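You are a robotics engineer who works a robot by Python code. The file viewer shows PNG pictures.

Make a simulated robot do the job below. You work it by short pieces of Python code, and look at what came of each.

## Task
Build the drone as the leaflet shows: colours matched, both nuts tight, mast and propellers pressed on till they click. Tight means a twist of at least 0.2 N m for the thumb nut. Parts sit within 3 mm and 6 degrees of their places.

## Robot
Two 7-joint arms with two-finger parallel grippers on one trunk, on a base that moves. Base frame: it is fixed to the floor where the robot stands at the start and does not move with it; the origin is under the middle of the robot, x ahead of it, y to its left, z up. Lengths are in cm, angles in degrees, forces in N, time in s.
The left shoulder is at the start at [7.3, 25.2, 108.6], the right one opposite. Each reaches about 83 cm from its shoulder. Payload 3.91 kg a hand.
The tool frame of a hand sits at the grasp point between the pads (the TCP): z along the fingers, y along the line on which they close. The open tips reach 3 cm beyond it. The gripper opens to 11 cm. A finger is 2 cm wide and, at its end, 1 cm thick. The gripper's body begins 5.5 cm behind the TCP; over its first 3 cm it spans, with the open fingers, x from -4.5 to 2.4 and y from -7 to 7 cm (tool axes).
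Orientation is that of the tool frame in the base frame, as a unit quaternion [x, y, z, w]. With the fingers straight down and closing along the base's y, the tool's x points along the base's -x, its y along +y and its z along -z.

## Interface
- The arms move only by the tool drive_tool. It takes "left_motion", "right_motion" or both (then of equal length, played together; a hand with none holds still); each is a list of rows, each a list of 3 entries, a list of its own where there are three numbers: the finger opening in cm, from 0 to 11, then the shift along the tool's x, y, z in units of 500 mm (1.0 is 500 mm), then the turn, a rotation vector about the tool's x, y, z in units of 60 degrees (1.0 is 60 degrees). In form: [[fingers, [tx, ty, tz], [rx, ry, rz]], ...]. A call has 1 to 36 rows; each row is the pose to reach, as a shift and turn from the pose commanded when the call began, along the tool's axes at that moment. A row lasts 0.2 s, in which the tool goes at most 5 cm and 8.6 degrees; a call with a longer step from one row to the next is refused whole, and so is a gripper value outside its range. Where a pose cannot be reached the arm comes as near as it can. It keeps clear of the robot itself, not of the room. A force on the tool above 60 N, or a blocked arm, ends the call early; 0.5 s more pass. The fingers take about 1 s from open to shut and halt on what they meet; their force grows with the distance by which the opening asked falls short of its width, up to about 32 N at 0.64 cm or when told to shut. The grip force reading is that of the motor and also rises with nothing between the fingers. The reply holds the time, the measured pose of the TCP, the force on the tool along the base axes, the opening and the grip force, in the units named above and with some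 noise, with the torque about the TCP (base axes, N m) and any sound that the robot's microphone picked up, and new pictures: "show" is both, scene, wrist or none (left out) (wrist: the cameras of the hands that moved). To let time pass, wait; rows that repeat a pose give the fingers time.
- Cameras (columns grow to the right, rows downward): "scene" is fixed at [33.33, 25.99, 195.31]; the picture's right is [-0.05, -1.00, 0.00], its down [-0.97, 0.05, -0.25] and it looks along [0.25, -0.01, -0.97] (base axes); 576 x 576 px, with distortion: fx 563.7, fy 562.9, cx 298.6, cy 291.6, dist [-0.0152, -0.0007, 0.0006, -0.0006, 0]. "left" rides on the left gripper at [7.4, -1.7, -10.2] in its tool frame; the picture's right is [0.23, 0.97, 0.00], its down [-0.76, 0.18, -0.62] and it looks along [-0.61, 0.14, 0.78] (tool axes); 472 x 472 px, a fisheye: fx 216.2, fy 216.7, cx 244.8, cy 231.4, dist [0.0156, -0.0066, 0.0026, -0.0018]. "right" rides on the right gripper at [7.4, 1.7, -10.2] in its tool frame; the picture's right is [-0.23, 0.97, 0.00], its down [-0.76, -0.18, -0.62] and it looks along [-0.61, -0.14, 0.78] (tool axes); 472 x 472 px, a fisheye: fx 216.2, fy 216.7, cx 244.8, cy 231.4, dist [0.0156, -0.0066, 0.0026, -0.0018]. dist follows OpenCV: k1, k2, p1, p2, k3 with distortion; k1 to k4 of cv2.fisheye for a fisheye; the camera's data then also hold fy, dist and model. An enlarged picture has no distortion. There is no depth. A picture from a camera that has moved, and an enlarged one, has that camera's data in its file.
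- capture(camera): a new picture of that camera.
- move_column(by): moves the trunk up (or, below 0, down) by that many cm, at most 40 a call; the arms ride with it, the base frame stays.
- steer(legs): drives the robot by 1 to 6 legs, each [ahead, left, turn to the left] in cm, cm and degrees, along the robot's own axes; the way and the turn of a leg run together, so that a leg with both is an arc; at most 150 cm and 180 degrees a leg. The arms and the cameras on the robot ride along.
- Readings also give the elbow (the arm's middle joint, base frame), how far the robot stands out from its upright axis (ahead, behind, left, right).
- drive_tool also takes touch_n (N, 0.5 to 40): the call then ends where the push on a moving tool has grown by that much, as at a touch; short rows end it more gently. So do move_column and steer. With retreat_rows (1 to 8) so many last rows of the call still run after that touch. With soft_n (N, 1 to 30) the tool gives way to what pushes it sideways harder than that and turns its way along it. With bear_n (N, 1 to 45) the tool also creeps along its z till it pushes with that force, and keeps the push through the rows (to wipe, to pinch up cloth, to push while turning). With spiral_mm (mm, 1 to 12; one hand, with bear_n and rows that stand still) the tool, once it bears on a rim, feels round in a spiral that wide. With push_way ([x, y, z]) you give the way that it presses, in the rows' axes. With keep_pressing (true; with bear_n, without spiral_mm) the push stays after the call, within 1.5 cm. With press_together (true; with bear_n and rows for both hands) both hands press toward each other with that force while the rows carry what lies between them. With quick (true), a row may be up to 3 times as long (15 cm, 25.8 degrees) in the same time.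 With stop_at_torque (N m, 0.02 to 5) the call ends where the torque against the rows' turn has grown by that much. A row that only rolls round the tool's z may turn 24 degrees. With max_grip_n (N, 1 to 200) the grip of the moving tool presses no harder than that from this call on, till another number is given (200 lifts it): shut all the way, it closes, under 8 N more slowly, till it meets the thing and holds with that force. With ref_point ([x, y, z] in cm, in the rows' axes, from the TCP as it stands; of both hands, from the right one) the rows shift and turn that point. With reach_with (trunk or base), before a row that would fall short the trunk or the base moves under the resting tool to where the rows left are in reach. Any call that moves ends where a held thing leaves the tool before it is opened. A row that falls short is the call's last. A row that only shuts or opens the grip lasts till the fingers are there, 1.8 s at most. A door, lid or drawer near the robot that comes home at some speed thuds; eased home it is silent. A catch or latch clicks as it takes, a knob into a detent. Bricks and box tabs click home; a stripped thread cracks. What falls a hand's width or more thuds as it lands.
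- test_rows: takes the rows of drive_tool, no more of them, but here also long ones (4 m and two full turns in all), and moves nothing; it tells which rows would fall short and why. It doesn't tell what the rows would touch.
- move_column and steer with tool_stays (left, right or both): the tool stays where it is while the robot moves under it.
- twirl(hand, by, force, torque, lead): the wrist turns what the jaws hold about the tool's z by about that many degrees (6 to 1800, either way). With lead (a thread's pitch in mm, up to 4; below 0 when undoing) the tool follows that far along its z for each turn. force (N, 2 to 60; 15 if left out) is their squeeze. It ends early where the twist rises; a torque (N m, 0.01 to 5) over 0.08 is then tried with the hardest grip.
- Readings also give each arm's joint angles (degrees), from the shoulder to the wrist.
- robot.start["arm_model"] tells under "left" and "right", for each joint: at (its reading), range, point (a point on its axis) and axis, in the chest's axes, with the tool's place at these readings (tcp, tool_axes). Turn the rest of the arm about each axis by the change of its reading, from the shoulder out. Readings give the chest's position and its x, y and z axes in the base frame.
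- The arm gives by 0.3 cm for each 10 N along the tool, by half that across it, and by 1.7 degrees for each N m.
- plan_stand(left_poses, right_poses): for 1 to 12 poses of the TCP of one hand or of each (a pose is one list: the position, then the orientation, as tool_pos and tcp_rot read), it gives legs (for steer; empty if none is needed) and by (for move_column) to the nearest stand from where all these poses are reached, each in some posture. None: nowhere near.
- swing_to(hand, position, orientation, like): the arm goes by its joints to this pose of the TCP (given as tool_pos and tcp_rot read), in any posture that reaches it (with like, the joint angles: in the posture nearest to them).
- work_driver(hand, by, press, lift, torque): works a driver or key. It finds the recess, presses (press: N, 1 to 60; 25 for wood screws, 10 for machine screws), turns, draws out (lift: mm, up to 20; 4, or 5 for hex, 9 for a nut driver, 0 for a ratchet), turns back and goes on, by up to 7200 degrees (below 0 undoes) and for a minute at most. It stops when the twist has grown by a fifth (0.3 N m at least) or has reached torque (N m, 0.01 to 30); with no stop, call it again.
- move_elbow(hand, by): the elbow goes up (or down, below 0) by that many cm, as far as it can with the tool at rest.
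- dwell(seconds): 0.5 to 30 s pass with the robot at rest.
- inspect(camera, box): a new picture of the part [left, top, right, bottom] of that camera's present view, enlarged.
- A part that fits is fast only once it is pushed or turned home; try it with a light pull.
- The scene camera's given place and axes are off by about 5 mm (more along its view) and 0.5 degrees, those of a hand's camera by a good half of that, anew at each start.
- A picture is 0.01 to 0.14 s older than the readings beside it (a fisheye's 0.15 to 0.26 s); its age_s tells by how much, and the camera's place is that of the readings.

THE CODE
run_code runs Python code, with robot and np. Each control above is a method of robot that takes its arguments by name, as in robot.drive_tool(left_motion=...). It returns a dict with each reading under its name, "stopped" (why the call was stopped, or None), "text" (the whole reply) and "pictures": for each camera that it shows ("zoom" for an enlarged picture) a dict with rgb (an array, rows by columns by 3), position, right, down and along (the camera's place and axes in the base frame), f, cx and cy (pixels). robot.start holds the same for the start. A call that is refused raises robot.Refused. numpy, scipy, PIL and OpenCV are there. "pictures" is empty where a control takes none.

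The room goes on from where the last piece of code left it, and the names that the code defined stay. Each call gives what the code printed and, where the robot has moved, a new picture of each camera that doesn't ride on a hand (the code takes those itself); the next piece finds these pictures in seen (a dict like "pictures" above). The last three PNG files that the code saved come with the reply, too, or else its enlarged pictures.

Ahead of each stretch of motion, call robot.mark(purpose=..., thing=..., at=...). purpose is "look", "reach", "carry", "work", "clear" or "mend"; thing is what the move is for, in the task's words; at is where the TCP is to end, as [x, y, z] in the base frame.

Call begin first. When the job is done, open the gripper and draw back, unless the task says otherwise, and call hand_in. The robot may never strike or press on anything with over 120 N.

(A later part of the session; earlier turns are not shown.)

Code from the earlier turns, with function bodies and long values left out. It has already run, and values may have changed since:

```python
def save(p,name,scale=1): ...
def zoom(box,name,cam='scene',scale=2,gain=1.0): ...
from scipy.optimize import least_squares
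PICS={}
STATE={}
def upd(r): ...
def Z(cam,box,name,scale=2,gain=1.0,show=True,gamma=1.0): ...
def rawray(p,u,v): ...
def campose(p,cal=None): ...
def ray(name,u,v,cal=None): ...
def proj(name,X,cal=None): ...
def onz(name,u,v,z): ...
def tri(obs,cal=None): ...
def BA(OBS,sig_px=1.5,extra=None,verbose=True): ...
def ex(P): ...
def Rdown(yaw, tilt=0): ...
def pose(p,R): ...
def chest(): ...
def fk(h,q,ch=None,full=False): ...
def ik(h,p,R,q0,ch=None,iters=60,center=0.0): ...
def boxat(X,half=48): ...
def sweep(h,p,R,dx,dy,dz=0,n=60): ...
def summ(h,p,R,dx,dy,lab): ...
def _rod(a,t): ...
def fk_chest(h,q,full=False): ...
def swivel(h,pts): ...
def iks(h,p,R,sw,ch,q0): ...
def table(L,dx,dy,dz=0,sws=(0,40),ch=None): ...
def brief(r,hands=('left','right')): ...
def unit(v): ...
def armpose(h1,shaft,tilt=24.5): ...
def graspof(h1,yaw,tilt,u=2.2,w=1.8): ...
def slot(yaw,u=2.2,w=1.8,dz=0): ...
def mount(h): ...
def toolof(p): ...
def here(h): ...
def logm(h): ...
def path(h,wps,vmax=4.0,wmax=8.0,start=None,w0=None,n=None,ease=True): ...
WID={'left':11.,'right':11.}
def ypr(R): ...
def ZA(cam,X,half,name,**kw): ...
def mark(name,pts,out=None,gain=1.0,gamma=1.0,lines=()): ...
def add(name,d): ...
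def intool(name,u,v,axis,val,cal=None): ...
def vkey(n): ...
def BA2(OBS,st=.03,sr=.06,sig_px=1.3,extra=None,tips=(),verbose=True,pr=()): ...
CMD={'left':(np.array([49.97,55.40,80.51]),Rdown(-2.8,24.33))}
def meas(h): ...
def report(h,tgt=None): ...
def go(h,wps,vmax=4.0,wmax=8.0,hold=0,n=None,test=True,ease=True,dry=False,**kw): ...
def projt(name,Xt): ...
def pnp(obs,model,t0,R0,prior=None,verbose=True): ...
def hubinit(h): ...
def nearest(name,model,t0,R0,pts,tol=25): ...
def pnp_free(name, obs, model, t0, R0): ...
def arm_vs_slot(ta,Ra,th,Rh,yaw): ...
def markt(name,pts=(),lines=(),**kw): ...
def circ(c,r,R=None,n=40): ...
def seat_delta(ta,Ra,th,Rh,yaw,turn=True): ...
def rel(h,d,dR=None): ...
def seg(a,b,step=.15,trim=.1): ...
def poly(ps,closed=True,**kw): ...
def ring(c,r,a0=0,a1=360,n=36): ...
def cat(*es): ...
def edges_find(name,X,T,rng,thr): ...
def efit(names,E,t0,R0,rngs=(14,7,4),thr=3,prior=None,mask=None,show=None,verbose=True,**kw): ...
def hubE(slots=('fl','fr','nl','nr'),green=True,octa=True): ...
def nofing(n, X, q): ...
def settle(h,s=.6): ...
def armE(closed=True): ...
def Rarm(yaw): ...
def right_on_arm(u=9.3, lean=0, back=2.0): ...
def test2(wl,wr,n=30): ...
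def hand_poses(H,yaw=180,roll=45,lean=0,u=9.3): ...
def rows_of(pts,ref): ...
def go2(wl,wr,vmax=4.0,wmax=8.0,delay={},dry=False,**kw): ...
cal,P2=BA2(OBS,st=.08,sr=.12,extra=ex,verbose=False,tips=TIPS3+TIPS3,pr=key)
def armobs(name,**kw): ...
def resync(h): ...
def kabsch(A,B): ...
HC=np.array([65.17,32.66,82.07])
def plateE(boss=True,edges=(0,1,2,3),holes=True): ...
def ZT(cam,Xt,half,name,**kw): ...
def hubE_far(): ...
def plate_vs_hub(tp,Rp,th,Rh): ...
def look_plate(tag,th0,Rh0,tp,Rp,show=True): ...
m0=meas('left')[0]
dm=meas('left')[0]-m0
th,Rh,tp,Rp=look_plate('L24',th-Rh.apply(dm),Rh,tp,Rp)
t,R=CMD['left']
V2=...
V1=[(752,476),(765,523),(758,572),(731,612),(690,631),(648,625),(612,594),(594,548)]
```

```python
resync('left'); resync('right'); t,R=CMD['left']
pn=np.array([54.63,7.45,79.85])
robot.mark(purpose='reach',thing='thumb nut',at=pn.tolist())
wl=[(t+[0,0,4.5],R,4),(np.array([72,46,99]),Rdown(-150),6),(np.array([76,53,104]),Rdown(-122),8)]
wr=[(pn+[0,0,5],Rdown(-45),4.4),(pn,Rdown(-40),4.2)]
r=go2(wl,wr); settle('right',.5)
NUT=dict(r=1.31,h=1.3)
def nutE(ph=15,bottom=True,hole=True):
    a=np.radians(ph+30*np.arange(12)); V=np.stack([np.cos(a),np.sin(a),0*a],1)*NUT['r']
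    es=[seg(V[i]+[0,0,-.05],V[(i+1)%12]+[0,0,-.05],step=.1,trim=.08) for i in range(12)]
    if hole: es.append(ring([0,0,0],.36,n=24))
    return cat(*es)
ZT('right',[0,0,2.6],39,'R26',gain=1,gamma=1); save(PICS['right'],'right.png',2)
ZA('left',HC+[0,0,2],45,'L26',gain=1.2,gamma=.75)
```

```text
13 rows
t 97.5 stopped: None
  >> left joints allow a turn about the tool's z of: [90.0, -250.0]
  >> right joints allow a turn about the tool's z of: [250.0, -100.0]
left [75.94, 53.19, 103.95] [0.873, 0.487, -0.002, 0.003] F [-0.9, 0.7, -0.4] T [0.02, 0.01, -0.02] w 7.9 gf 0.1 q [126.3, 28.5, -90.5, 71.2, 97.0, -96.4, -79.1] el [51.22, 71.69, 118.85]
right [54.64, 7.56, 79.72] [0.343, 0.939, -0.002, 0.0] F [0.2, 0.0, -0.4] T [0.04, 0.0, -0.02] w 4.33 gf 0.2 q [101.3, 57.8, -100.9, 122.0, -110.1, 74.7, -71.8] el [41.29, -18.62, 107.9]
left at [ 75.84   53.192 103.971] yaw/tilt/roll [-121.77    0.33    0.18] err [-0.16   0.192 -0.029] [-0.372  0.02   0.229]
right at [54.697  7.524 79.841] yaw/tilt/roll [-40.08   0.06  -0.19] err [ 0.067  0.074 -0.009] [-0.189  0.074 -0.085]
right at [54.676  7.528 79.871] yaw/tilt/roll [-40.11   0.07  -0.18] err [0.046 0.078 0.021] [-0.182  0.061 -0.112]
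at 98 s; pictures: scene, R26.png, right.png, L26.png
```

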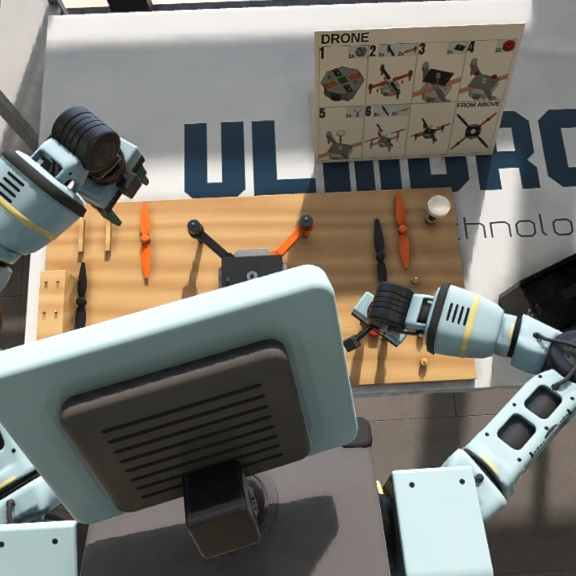

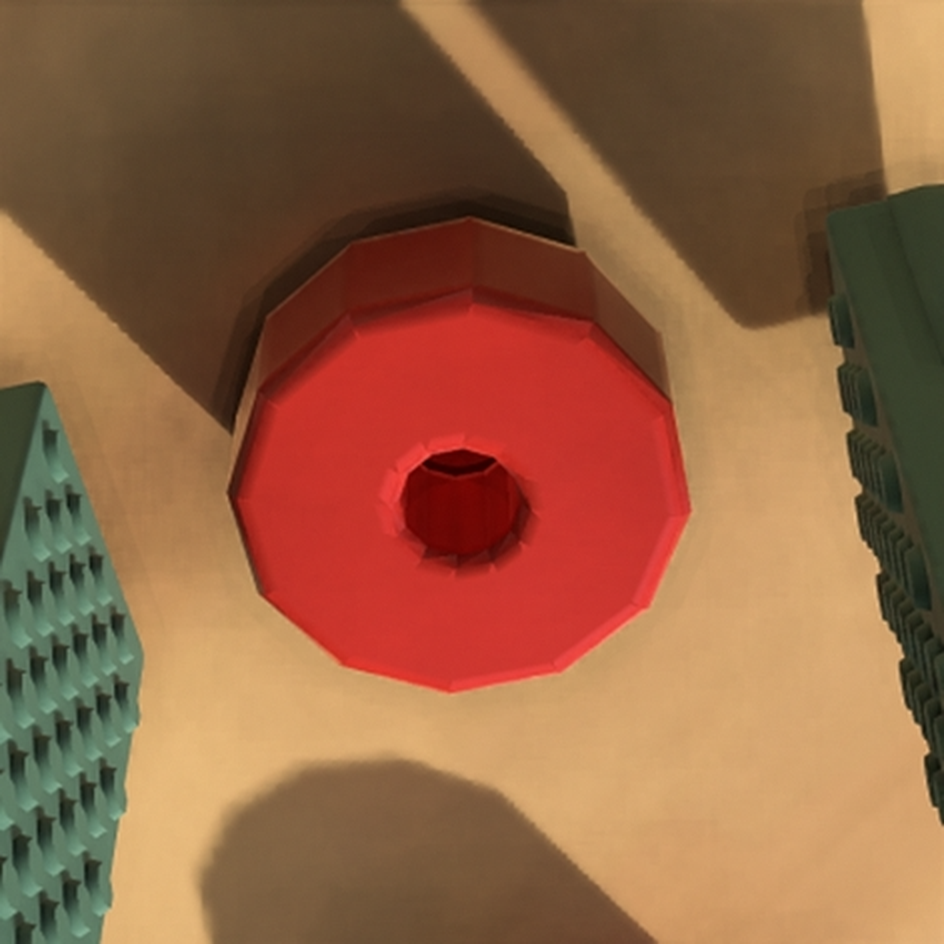

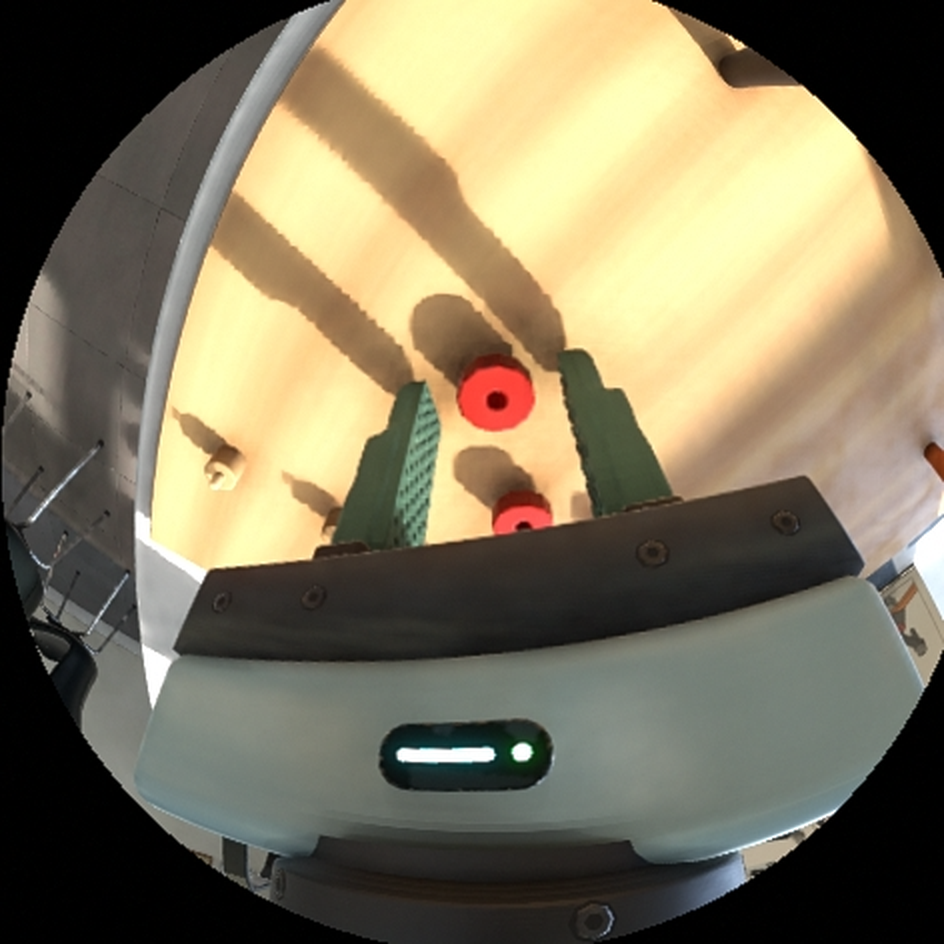

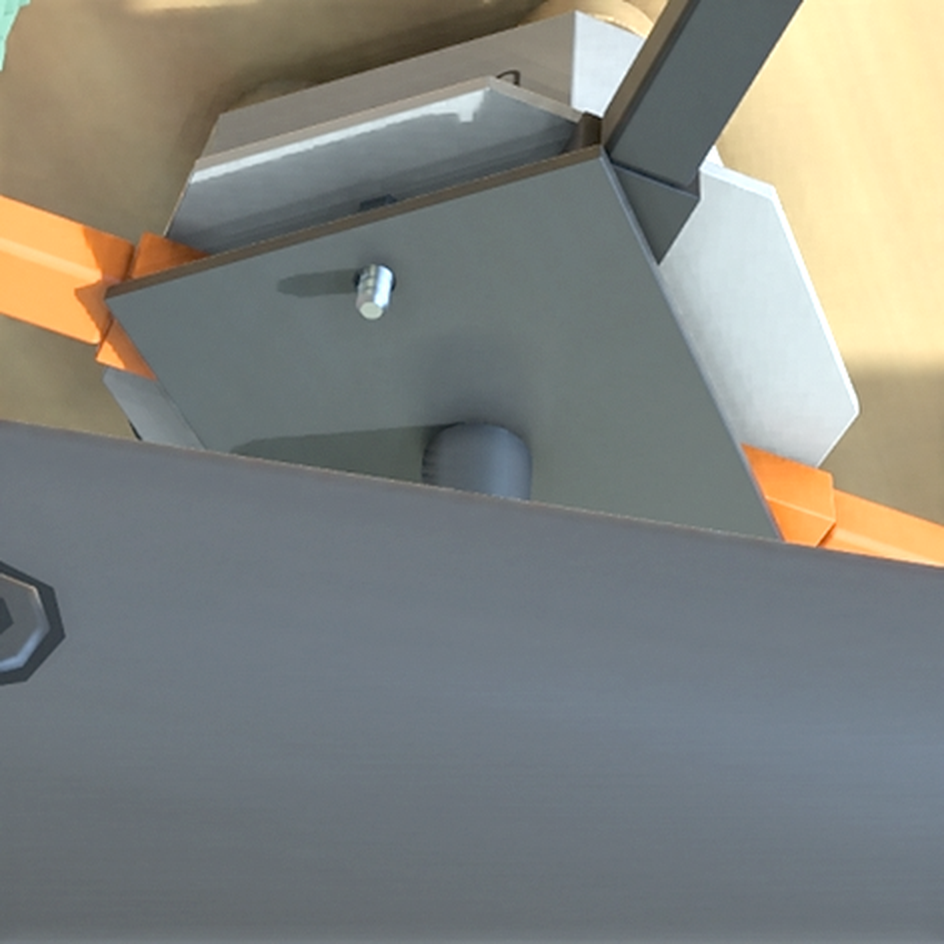

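```python
X,e=tri([('R25',273,547),('R26',460,505)]); t,R=toolof(PICS['R26']); print(X,e,R.inv().apply(X-t))
top=[(472,290),(591,321),(671,400),(691,511),(649,607),(560,672),(451,693),(343,665),(260,594),(229,495),(260,393),(351,313)]
bot={0:(470,217),1:(583,250),2:(657,333),11:(350,243),10:(266,316)}
def nutfit(name,top,bot,r=1.3,z0=2.3,ph0=15):
    def pts(x):
        a=np.radians(x[3]+30*np.arange(12)); V=np.stack([np.cos(a),np.sin(a),0*a],1)*r+x[:3]; return V,V+[0,0,x[4]]
    def f(x):
        T,B=pts(x); ut=projt(name,T); ub=projt(name,B)
        return np.concatenate([(ut[list(top)]-np.array(list(top.values()))).ravel(),(ub[list(bot)]-np.array(list(bot.values()))).ravel()])
    s=least_squares(f,[0,0,z0,ph0,1.1],loss='soft_l1'); print('r',r,'rim centre',s.x[:3],'phase',s.x[3].round(1),'wall',s.x[4].round(3),'rms',np.sqrt((s.fun**2).mean()).round(2)); return s.x
for r_ in(1.29,1.3,1.32): nutfit('R26',dict(enumerate(top)),bot,r_)
```

```text
[54.649  7.474 77.707] [0.05, 0.05] [ 0.052 -0.065  2.286]
r 1.29 rim centre [ 0.049 -0.021  2.337] phase 15.1 wall 0.89 rms 1.52
r 1.3 rim centre [-0.005 -0.032  2.431] phase 15.1 wall 0.897 rms 1.52
r 1.32 rim centre [-0.114 -0.053  2.62 ] phase 15.1 wall 0.911 rms 1.52
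at 98 s; pictures: none, as the robot has not moved
```

```python
t,R=rel('right',[.03,-.04,.2])
r=robot.drive_tool(right_motion=rows_of([(t,R,3.8),(t,R,0)],CMD['right'])); brief(r,['right']); CMD['right']=(t,R); WID['right']=0
assert 2.2<STATE['right_width']<2.8
ZT('right',[0,0,2.6],39,'R27',gain=1,gamma=1)
HC=np.array([65.12,32.63,82.14]); SL=HC+[0,5,2.56]; SR=HC+[0,-5,2.56]
for yaw in(40,50,60,70): print(yaw,iks('right',SL+[0,0,3.4],Rdown(yaw),5,chest(),np.array([110,15,-95,80,-95,85,-150.]))[0])
```

```text
t 98.6 stopped: None
  >> right joints allow a turn about the tool's z of: [250.0, -100.0]
right [54.54, 7.54, 79.58] [0.344, 0.939, -0.002, 0.0] F [-1.0, 0.0, 0.0] T [0.01, -0.01, -0.01] w 2.41 gf 32.6 q [101.1, 57.8, -100.9, 122.0, -110.4, 74.6, -71.7] el [41.31, -18.37, 107.85]
40 [ 113.896    3.78   -98.26    79.396  -91.13    81.224 -143.752]
50 [ 113.896    3.779  -98.26    79.394  -91.129   81.223 -153.753]
60 [ 113.896    3.779  -98.26    79.392  -91.129   81.223 -163.755]
70 [ 113.896    3.778  -98.26    79.39   -91.129   81.223 -173.756]
at 99 s; pictures: scene, R27.png
```

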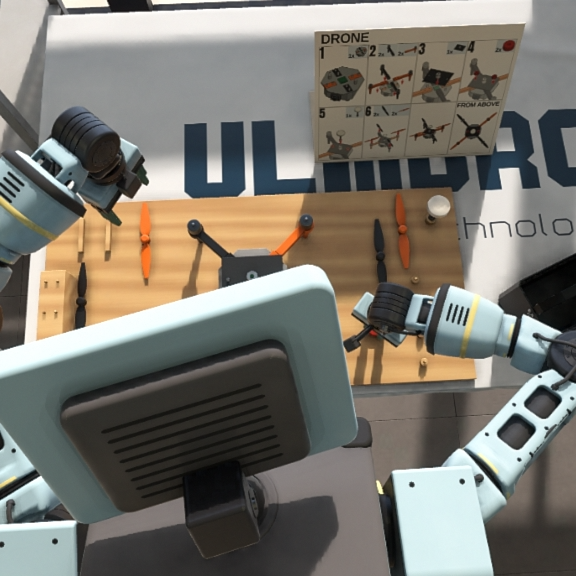

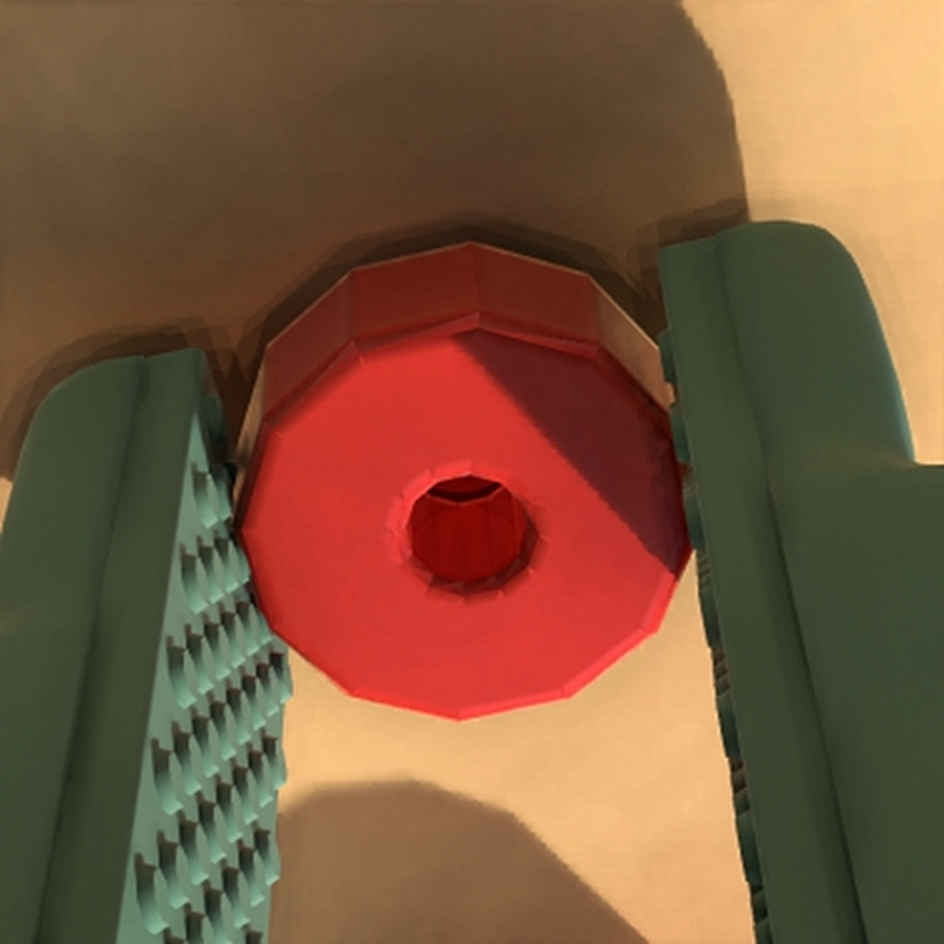

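```python
xn=nutfit('R27',{0:(475,315),1:(597,344),4:(657,631),5:(567,697),6:(461,719),7:(352,693),11:(355,339)},{0:(472,241),1:(588,274),11:(352,269),10:(266,345)},1.295)
t,R=CMD['right']; ph=SL+[0,0,3.4+4]
robot.mark(purpose='carry',thing='thumb nut',at=(SL+[0,0,3.4]).tolist())
r=go('right',[(t+[0,0,5],Rdown(-35),0),(np.array([58,17,93]),Rdown(0),0),(ph+[-.5,-3,1.5],Rdown(45),0),(ph,Rdown(52),0)],vmax=4); settle('right',.6)
Z('right',[125,40,345,260],'R28a',gain=1.3,gamma=.7); ZT('right',[0,0,6.0],39,'R28b',gain=1.2,gamma=.8); ZA('left',SL+[0,0,3.],39,'L28',gain=1.2,gamma=.75)
```

```text
r 1.295 rim centre [ 0.011 -0.001  2.121] phase 14.4 wall 0.851 rms 2.05
14 rows
t 101.8 stopped: None
  >> right joints allow a turn about the tool's z of: [330.0, -10.0]
right [65.19, 37.55, 91.92] [-0.44, 0.898, -0.002, -0.001] F [0.3, 0.0, -0.9] T [0.0, -0.03, -0.01] w 2.41 gf 31.9 q [115.7, 4.4, -92.6, 80.6, -90.8, 87.3, -155.7] el [55.05, 8.54, 112.58]
right at [65.164 37.597 92.028] yaw/tilt/roll [52.22 -0.16 -0.09] err [ 0.044 -0.033 -0.072] [-0.183  0.028  0.221]
right at [65.166 37.55  92.046] yaw/tilt/roll [52.11 -0.11 -0.03] err [ 0.046 -0.08  -0.054] [-0.107  0.044  0.108]
at 102 s; pictures: scene, R28a.png, R28b.png, L28.png
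```

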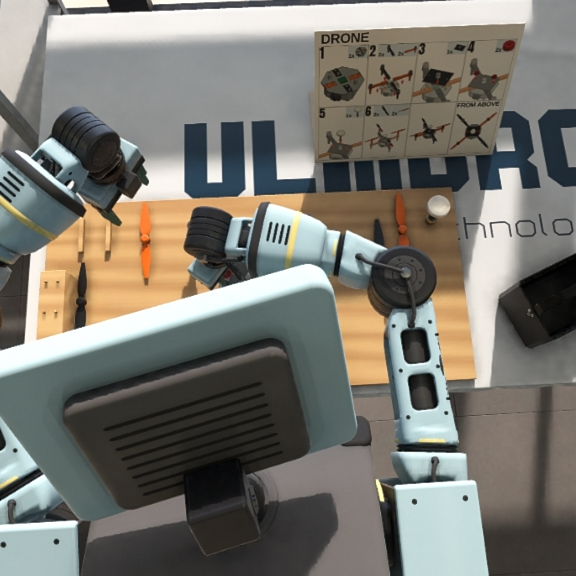

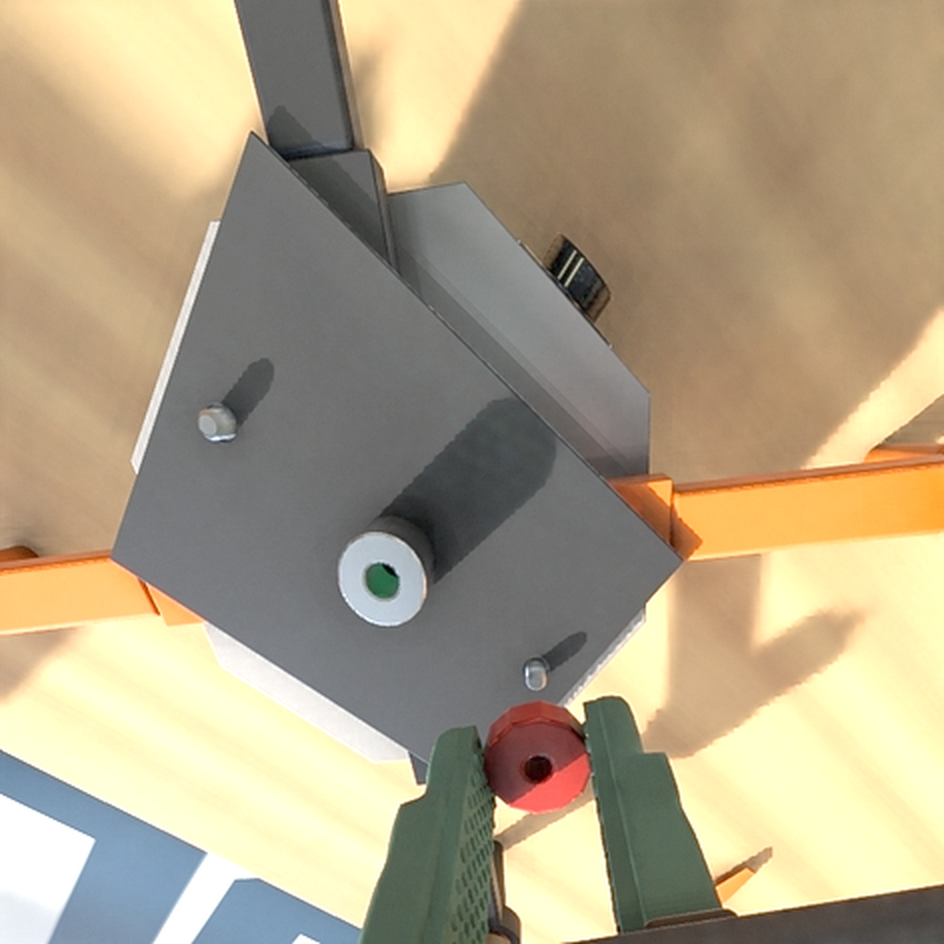

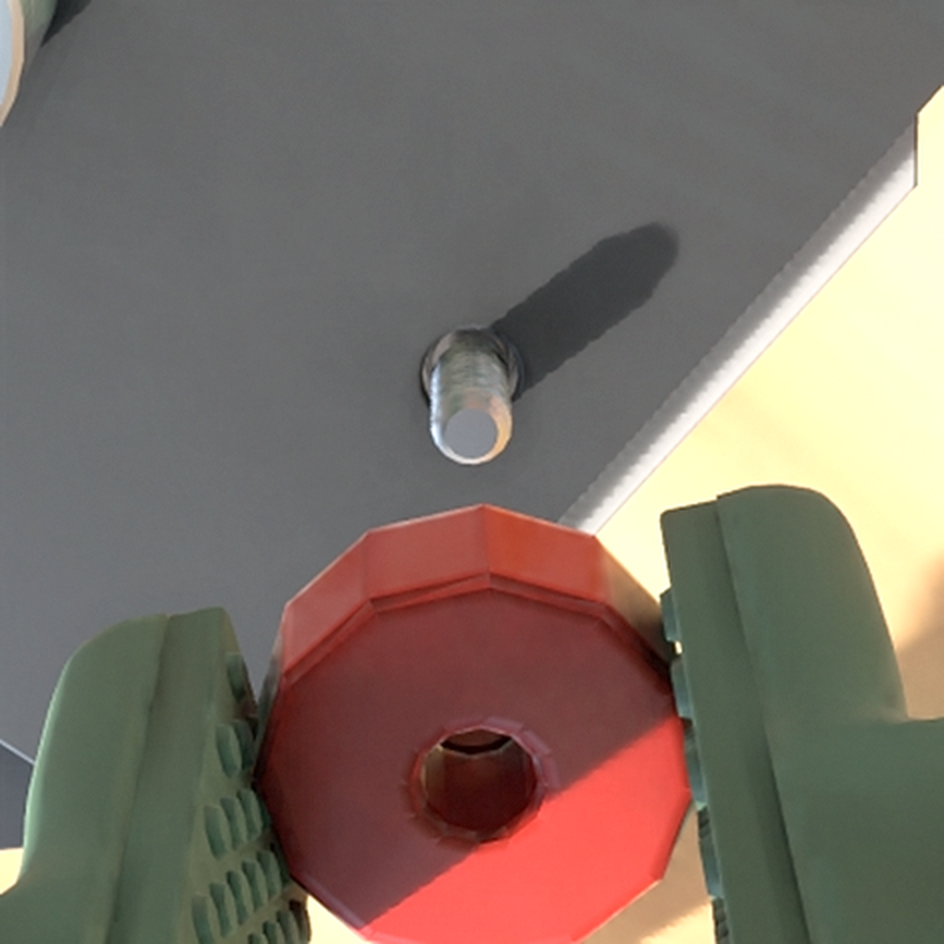

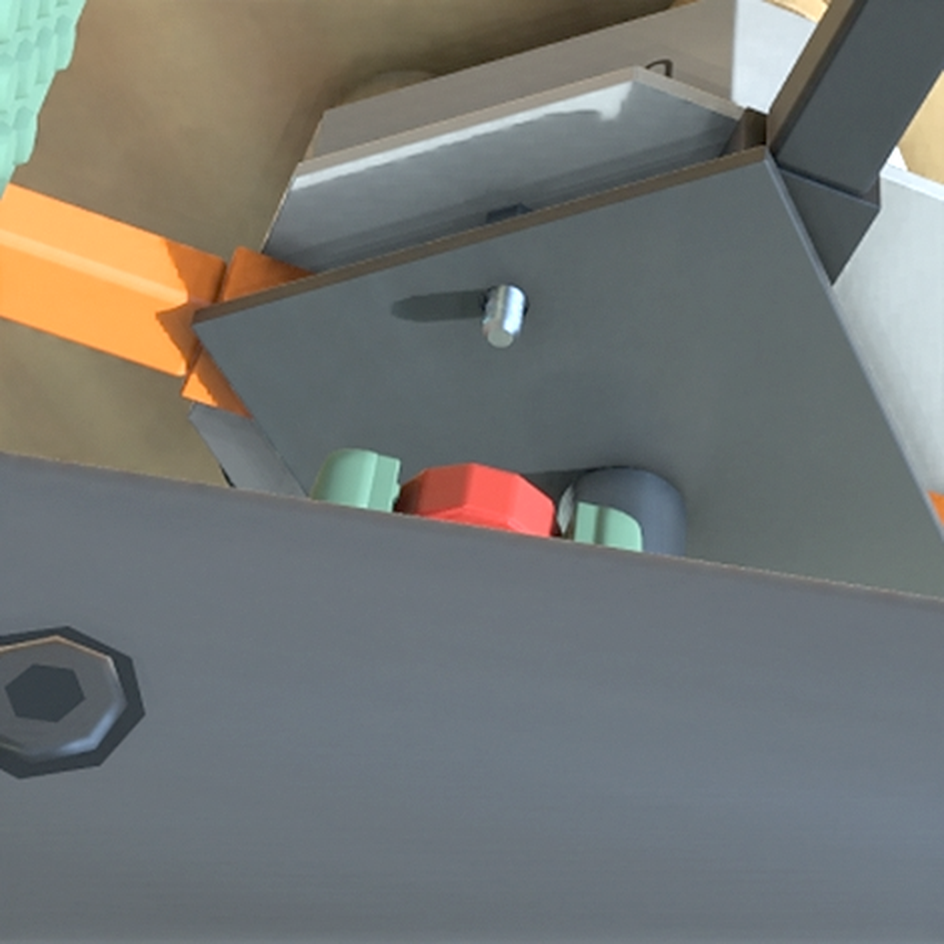

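```python
def plateinit(h):
    t,R=meas(h); return R.inv().apply(HC+[-.03,.03,1.68]-t),R.inv()
def nofing2(w,front=1.5):
    def m(n,X,q):
        t,R=toolof(PICS[n]); o=R.inv().apply(campose(PICS[n])[0]-t); d=X-o
        def at(z): return o+d*((z-o[2])/d[:,2])[:,None]
        a=at(3.1); c=at(-5.5)
        return ~(((a[:,0]<front)&(abs(a[:,1])<w/2+2.0+.35*np.clip(1-a[:,0],0,5)))|(c[:,0]<2.8))
    return m
PE=plateE(holes=False)
tp,Rp=efit(['R28a'],PE,*plateinit('right'),rngs=(20,10,5,3),mask=nofing2(2.5),show=['R28a'])
def on_plate(name,u,v,z,tp,Rp):
    t,R=toolof(PICS[name]); o,d=ray(name,u,v); o=Rp.inv().apply(R.inv().apply(o-t)-tp); d=Rp.inv().apply(R.inv().apply(d)); return o+d*(z-o[2])/d[2]
print('hole',on_plate('R28b',471,372,0,tp,Rp))
for z in(.8,.85,.9,.95): print(z,on_plate('R28b',471,434,z,tp,Rp),on_plate('R28a',210,423,z,tp,Rp))
t,R=meas('right'); print(t+R.apply(tp),(R*Rp).as_euler('ZYX',degrees=True))
print(tri([('R28b',471,434),('L28',501,338)]),t+R.apply(tp+Rp.apply([0,5,.87])))
```

```text
efit t [ 3.894 -3.127  8.181] dR [-0.064  0.565 -0.402] n 177 med 0.32 inl 164
hole [-0.049  5.035  0.   ]
0.8 [0.075 5.124 0.8  ] [-0.102 -4.964  0.8  ]
0.85 [0.059 5.11  0.85 ] [-0.118 -4.949  0.85 ]
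0.9 [0.042 5.095 0.9  ] [-0.134 -4.934  0.9  ]
0.95 [0.025 5.081 0.95 ] [-0.15  -4.919  0.95 ]
[65.235 32.541 83.874] [ 0.4    0.399 -0.405]
(array([65.096, 37.666, 85.083]), [0.06, 0.06]) [65.206 37.547 84.708]
at 102 s; pictures: R28a.png
```

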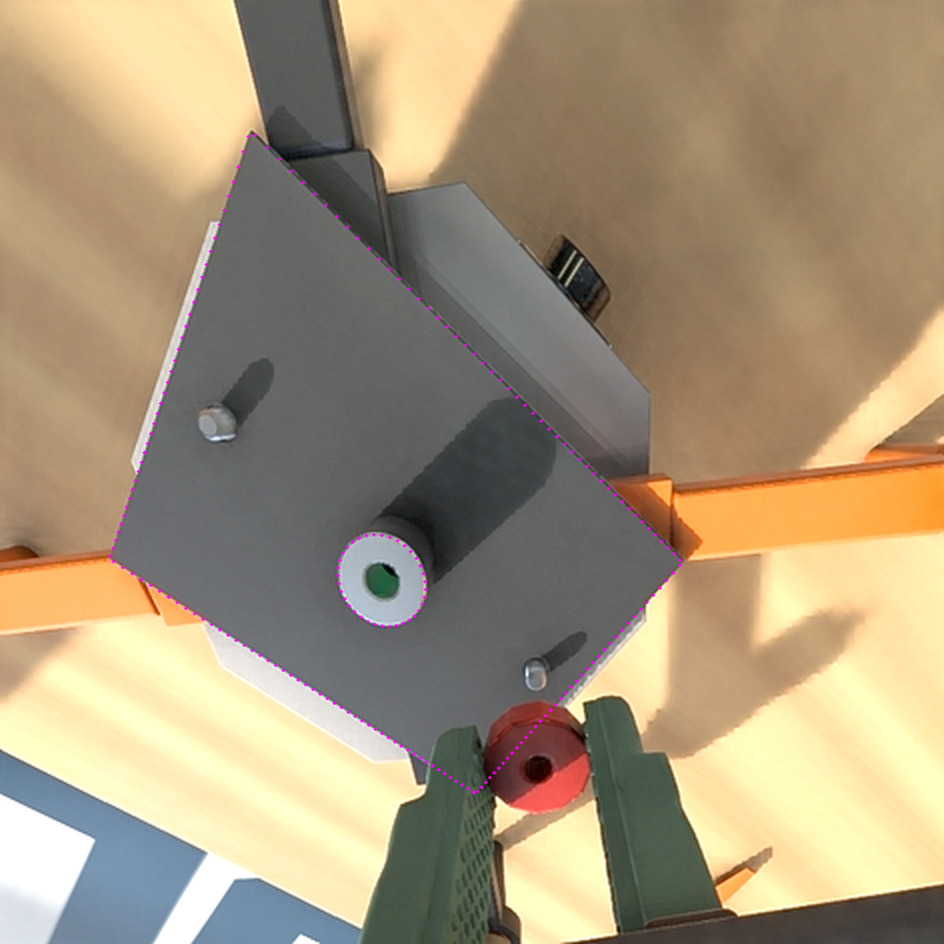

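```python
STUDL=np.array([.01,5.07,.95]); NB=np.array([.01,0,3.36])
s=tp+Rp.apply(STUDL); print(s); d=s-NB-[0,0,.35]
r=go('right',[(*rel('right',d),0)],vmax=1.6); settle('right',.5)
Z('right',[115,30,355,270],'R29a',show=False)
tp,Rp=efit(['R29a'],PE,tp-d,Rp,rngs=(20,10,5,3),mask=nofing2(2.5),show=['R29a']); print('stud minus nut bottom',tp+Rp.apply(STUDL)-NB)
ZA('left',SL+[0,0,1.],39,'L29',gain=1.2,gamma=.75)
```

```text
[-0.098  0.006  7.258]
4 rows
t 103.5 stopped: None
  >> right joints allow a turn about the tool's z of: [330.0, -10.0]
right [65.15, 37.78, 88.43] [-0.439, 0.898, -0.001, -0.001] F [-0.5, 0.2, -0.4] T [-0.01, -0.02, 0.0] w 2.41 gf 32.2 q [112.7, 3.9, -94.6, 79.5, -93.3, 84.6, -155.9] el [54.8, 9.0, 111.03]
right at [65.206 37.765 88.486] yaw/tilt/roll [52.12 -0.15 -0.03] err [ 0.024  0.046 -0.067] [-0.138  0.068  0.117]
right at [65.2   37.762 88.526] yaw/tilt/roll [52.12 -0.15 -0.03] err [ 0.018  0.043 -0.026] [-0.133  0.067  0.124]
efit t [ 4.026 -3.171  4.775] dR [ 0.063 -0.288 -0.086] n 173 med 0.35 inl 159
stud minus nut bottom [ 0.033 -0.031  0.475]
at 104 s; pictures: scene, R29a.png, L29.png
```

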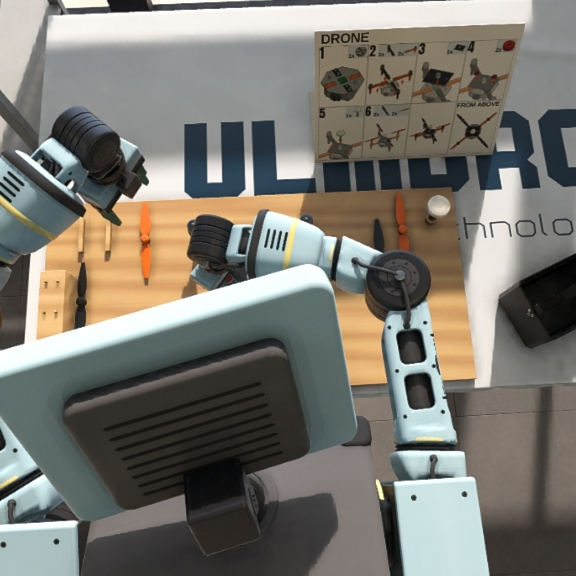

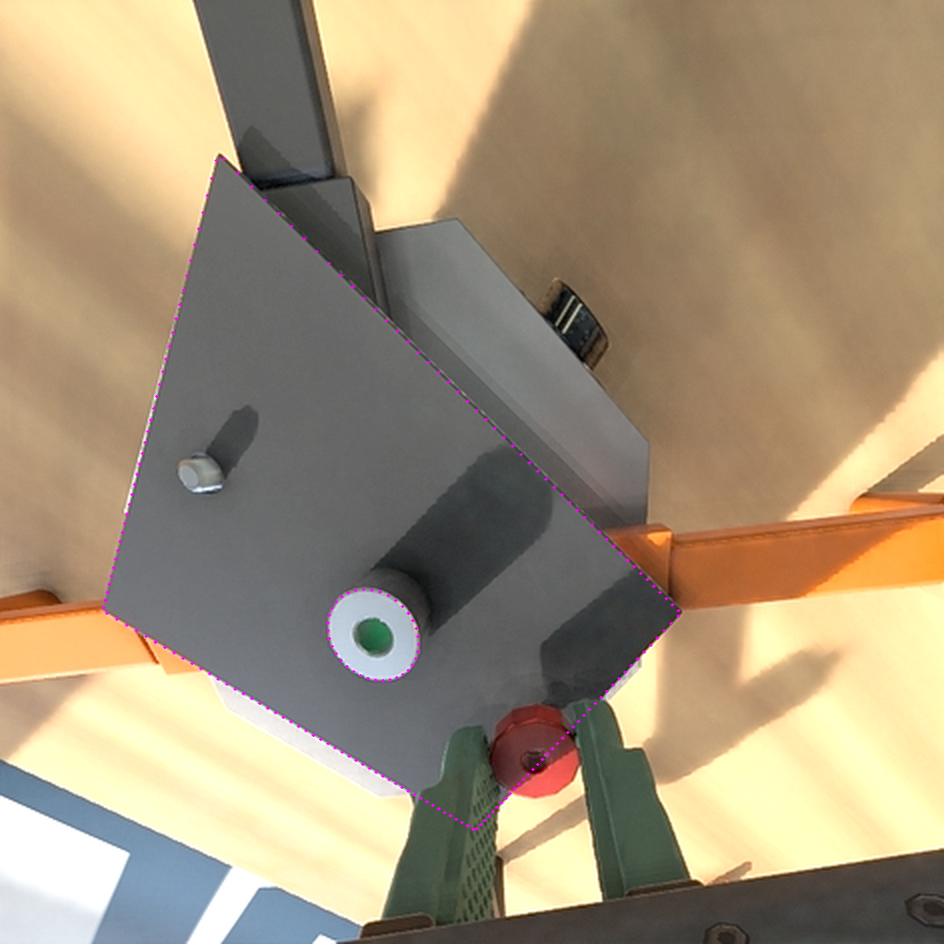

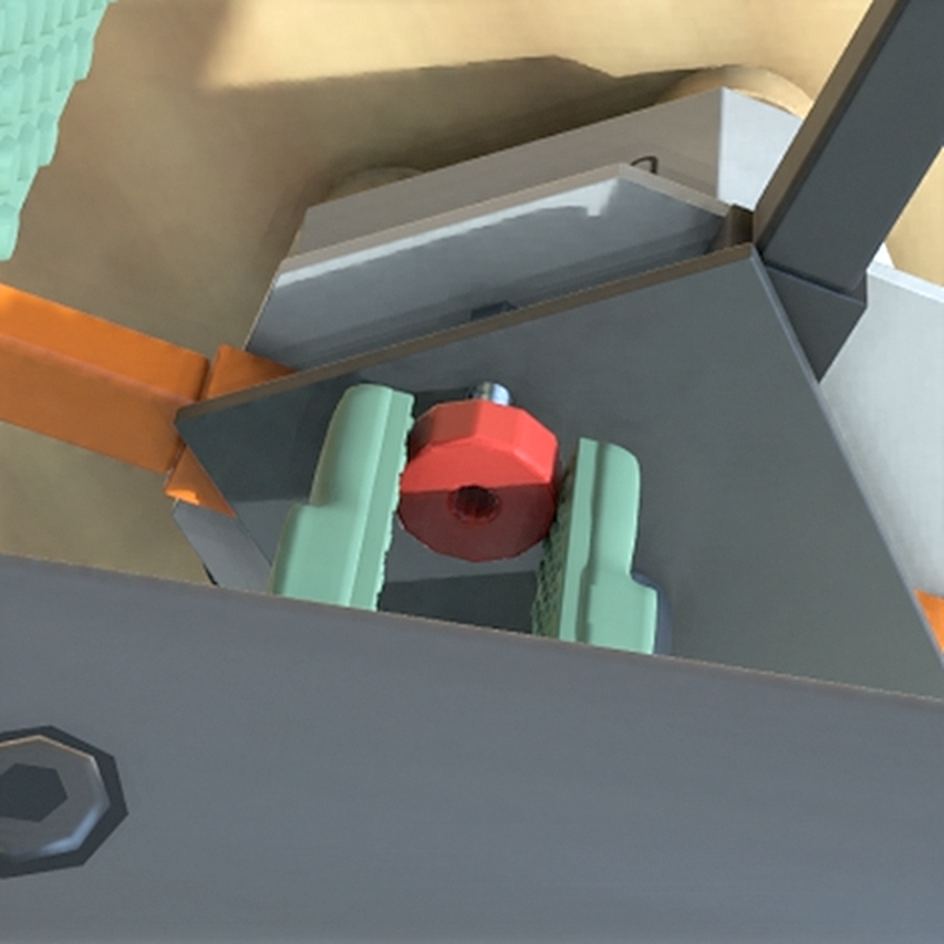

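```python
m0=meas('right')[0]
r=go('right',[(*rel('right',[.02,-.02,1.3]),0)],vmax=.16,touch_n=3.5,ease=False)
dm=meas('right')[0]-m0; print('went',dm)
Z('right',[115,30,355,270],'R30a',show=False)
tp,Rp=efit(['R30a'],PE,tp+[0,0,dm[2]],Rp,rngs=(20,10,5,3),mask=nofing2(2.5)); print('stud minus nut bottom',tp+Rp.apply(STUDL)-NB)
ZT('right',[0,0,2.6],39,'R30b',gain=1.3,gamma=.7); ZA('left',SL+[0,0,1.],39,'L30',gain=1.2,gamma=.75)
```

```text
9 rows
t 105.6 stopped: stopped in row 5 (right hand): the force on the tool changed by as much as was asked; the commanded pose now lies on the row's line, as far along as the tool got
  >> right joints allow a turn about the tool's z of: [330.0, -10.0]
  >> stopped in row 5 (right hand): the force on the tool changed by as much as was asked; the commanded pose now lies on the row's line, as far along as the tool got
right [65.19, 37.65, 88.17] [-0.439, 0.898, -0.001, -0.002] F [-1.2, -0.9, -0.3] T [-0.02, 0.04, -0.01] w 2.41 gf 32.3 q [112.4, 3.8, -94.8, 79.3, -93.5, 84.3, -155.9] el [54.88, 9.04, 110.63]
right at [65.224 37.694 88.194] yaw/tilt/roll [52.12 -0.18 -0.01] err [0.038 0.003 0.942] [-0.147  0.103  0.118]
went [ 0.023 -0.069 -0.332]
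efit t [ 4.051 -3.196  4.407] dR [ 0.041 -0.005  0.012] n 171 med 0.38 inl 160
stud minus nut bottom [ 0.057 -0.057  0.109]
at 106 s; pictures: scene, R30b.png, L30.png
```

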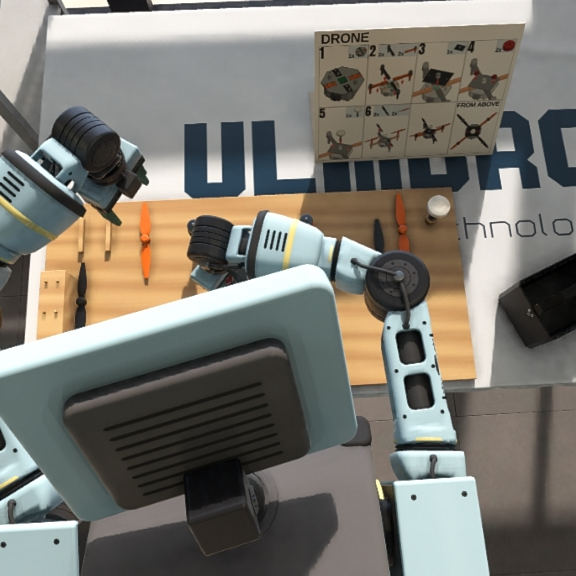

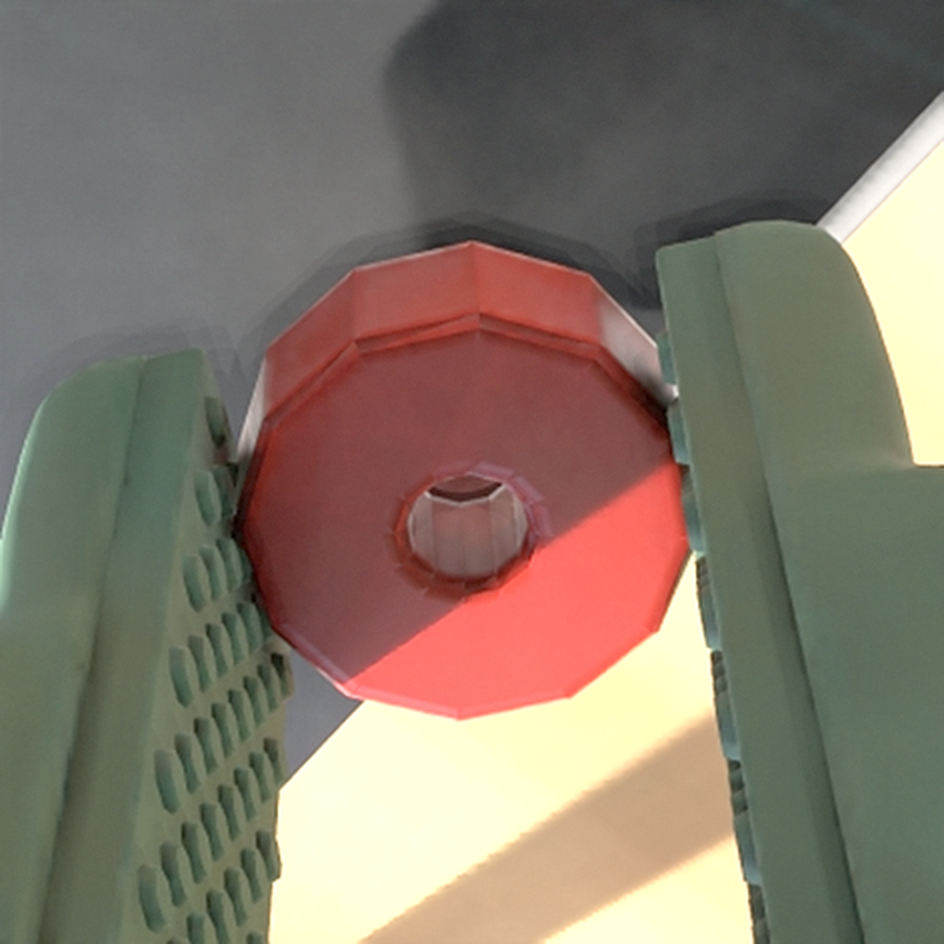

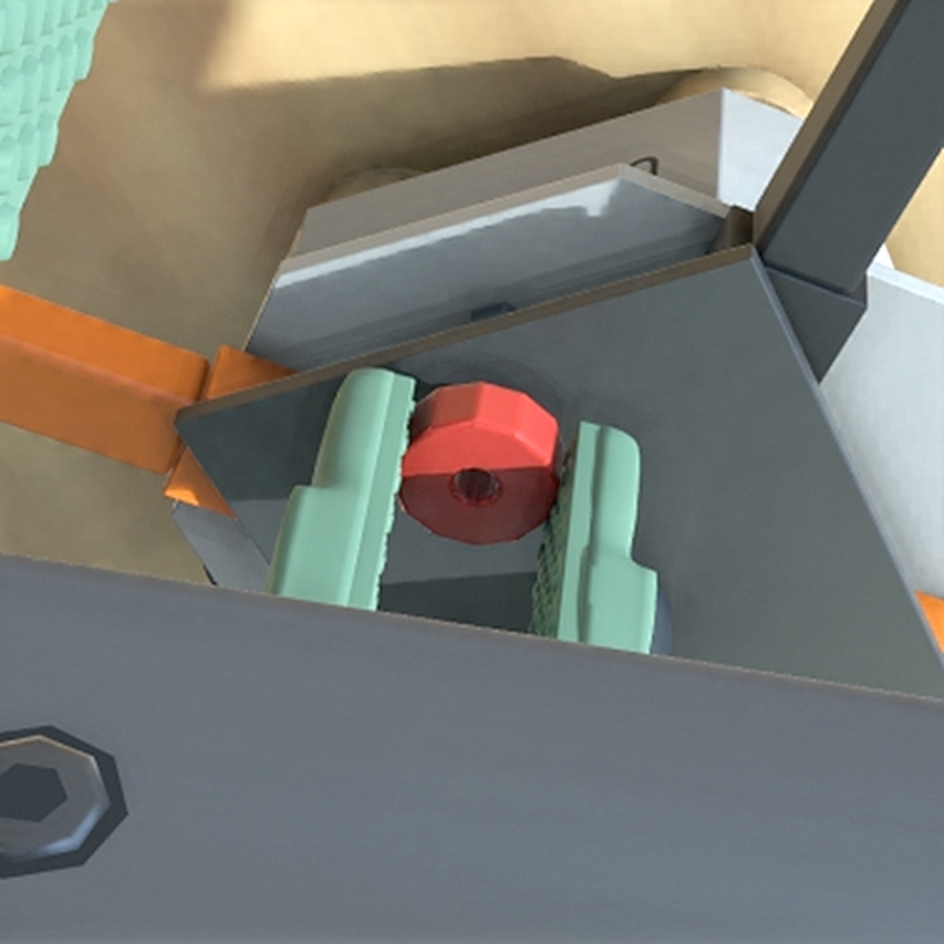

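```python
robot.mark(purpose='work',thing='thumb nut',at=(SL+[0,0,2.5]).tolist())
m0=meas('right')[0]; sh=[.04/50,-.04/50,0]
r=robot.drive_tool(right_motion=[[0,sh,[0,0,0]]]*4,bear_n=4); brief(r,['right']); resync('right')
dm=meas('right')[0]-m0; print('went',dm)
Z('right',[115,30,355,270],'R31a',show=False)
tp,Rp=efit(['R31a'],PE,tp+[0,0,dm[2]],Rp,rngs=(20,10,5,3),mask=nofing2(2.5)); print('stud minus nut bottom',tp+Rp.apply(STUDL)-NB)
ZT('right',[0,0,2.6],39,'R31b',gain=1.3,gamma=.7)
```

```text
t 106.7 stopped: None
  >> left_mean force: [-0.17, -0.11, 0.16]
  >> right_mean force: [0.15, -0.33, 0.29]
  >> right joints allow a turn about the tool's z of: [330.0, -10.0]
right [65.17, 37.73, 87.83] [-0.439, 0.898, 0.0, -0.002] F [-0.6, 0.1, 1.2] T [0.04, 0.07, 0.04] w 2.41 gf 32.8 q [112.1, 3.9, -94.9, 79.3, -93.7, 84.0, -156.0] el [54.91, 8.82, 110.59]
went [-0.029  0.049 -0.355]
efit t [ 3.984 -3.124  3.978] dR [ 0.3   -0.511 -0.037] n 163 med 0.17 inl 152
stud minus nut bottom [ 0.     0.022 -0.339]
at 107 s; pictures: scene, R31b.png
```

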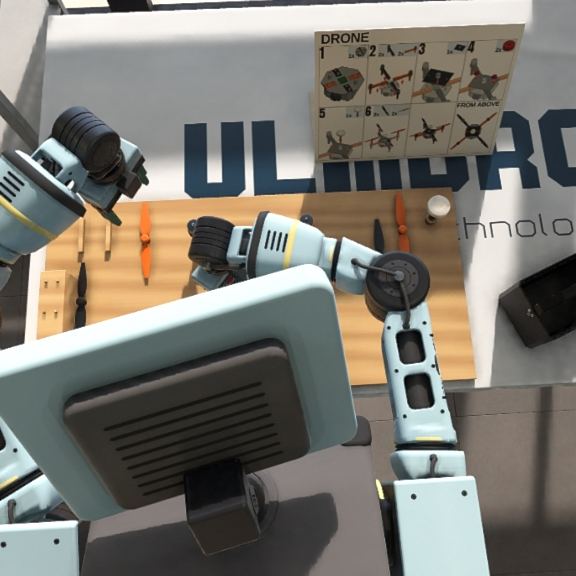

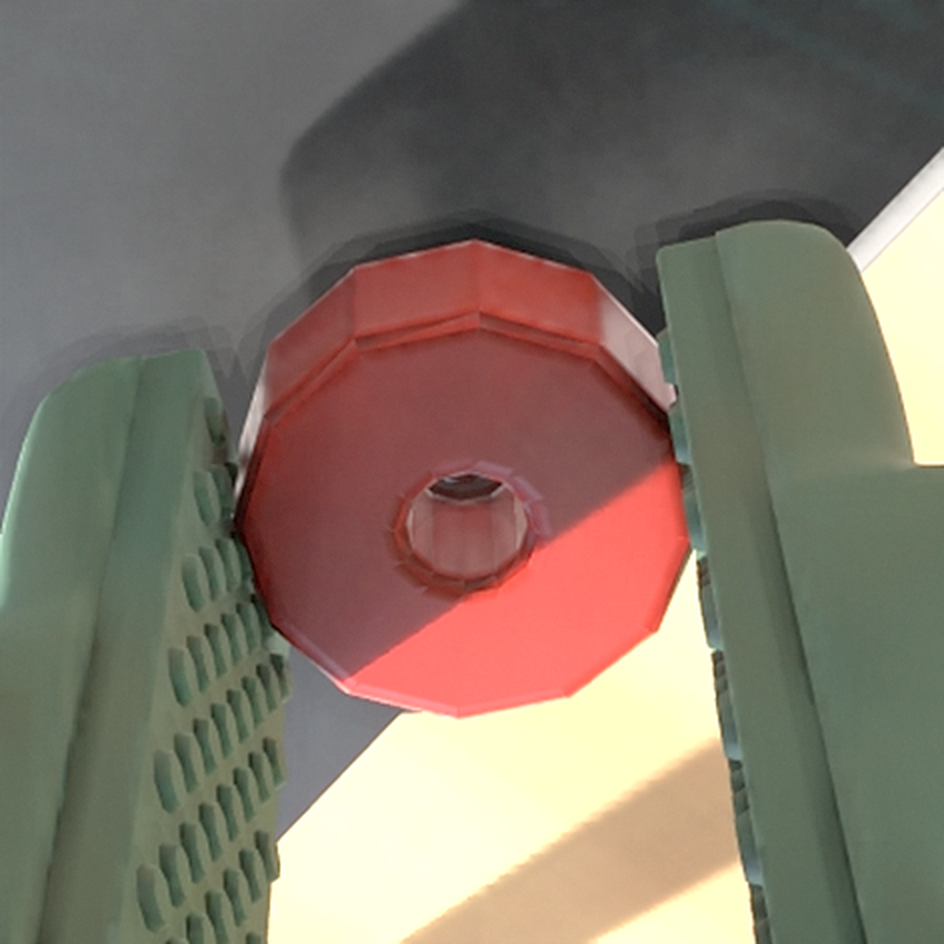

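```python
m0=meas('right')[0]
ang=np.cumsum([8,15]+[21]*12+[16,9]); print(ang[-1])
r=robot.drive_tool(right_motion=[[0,[0,0,0],[0,0,a/60]] for a in ang],bear_n=3.5,stop_at_torque=.25); brief(r,['right']); resync('right')
dm=meas('right')[0]-m0; print('went',dm); report('right')
Z('right',[115,30,355,270],'R32a',show=False)
tp,Rp=efit(['R32a'],PE,*plateinit('right'),rngs=(20,10,5,3),mask=nofing2(2.5),show=['R32a']); print('stud minus nut bottom',tp+Rp.apply(STUDL)-NB)
ZT('right',[0,0,2.6],39,'R32b',gain=1.3,gamma=.7)
```

```text
300
t 110.8 stopped: None
  >> right joints allow a turn about the tool's z of: [30.0, -310.0]
right [65.18, 37.6, 87.63] [0.828, -0.56, -0.001, -0.001] F [0.5, 0.6, 2.5] T [0.01, -0.03, 0.0] w 2.41 gf 31.6 q [102.5, 3.8, -82.2, 79.5, -105.5, 93.8, 142.7] el [54.03, 8.87, 105.4]
went [-0.056 -0.071 -0.131]
right at [65.139 37.671 87.708] yaw/tilt/roll [111.88   0.14  -0.03] 
efit t [4.595 2.076 3.896] dR [ 0.161 -0.074  1.792] n 176 med 0.33 inl 163
stud minus nut bottom [-0.056  0.033 -0.413]
at 111 s; pictures: scene, R32a.png, R32b.png
```

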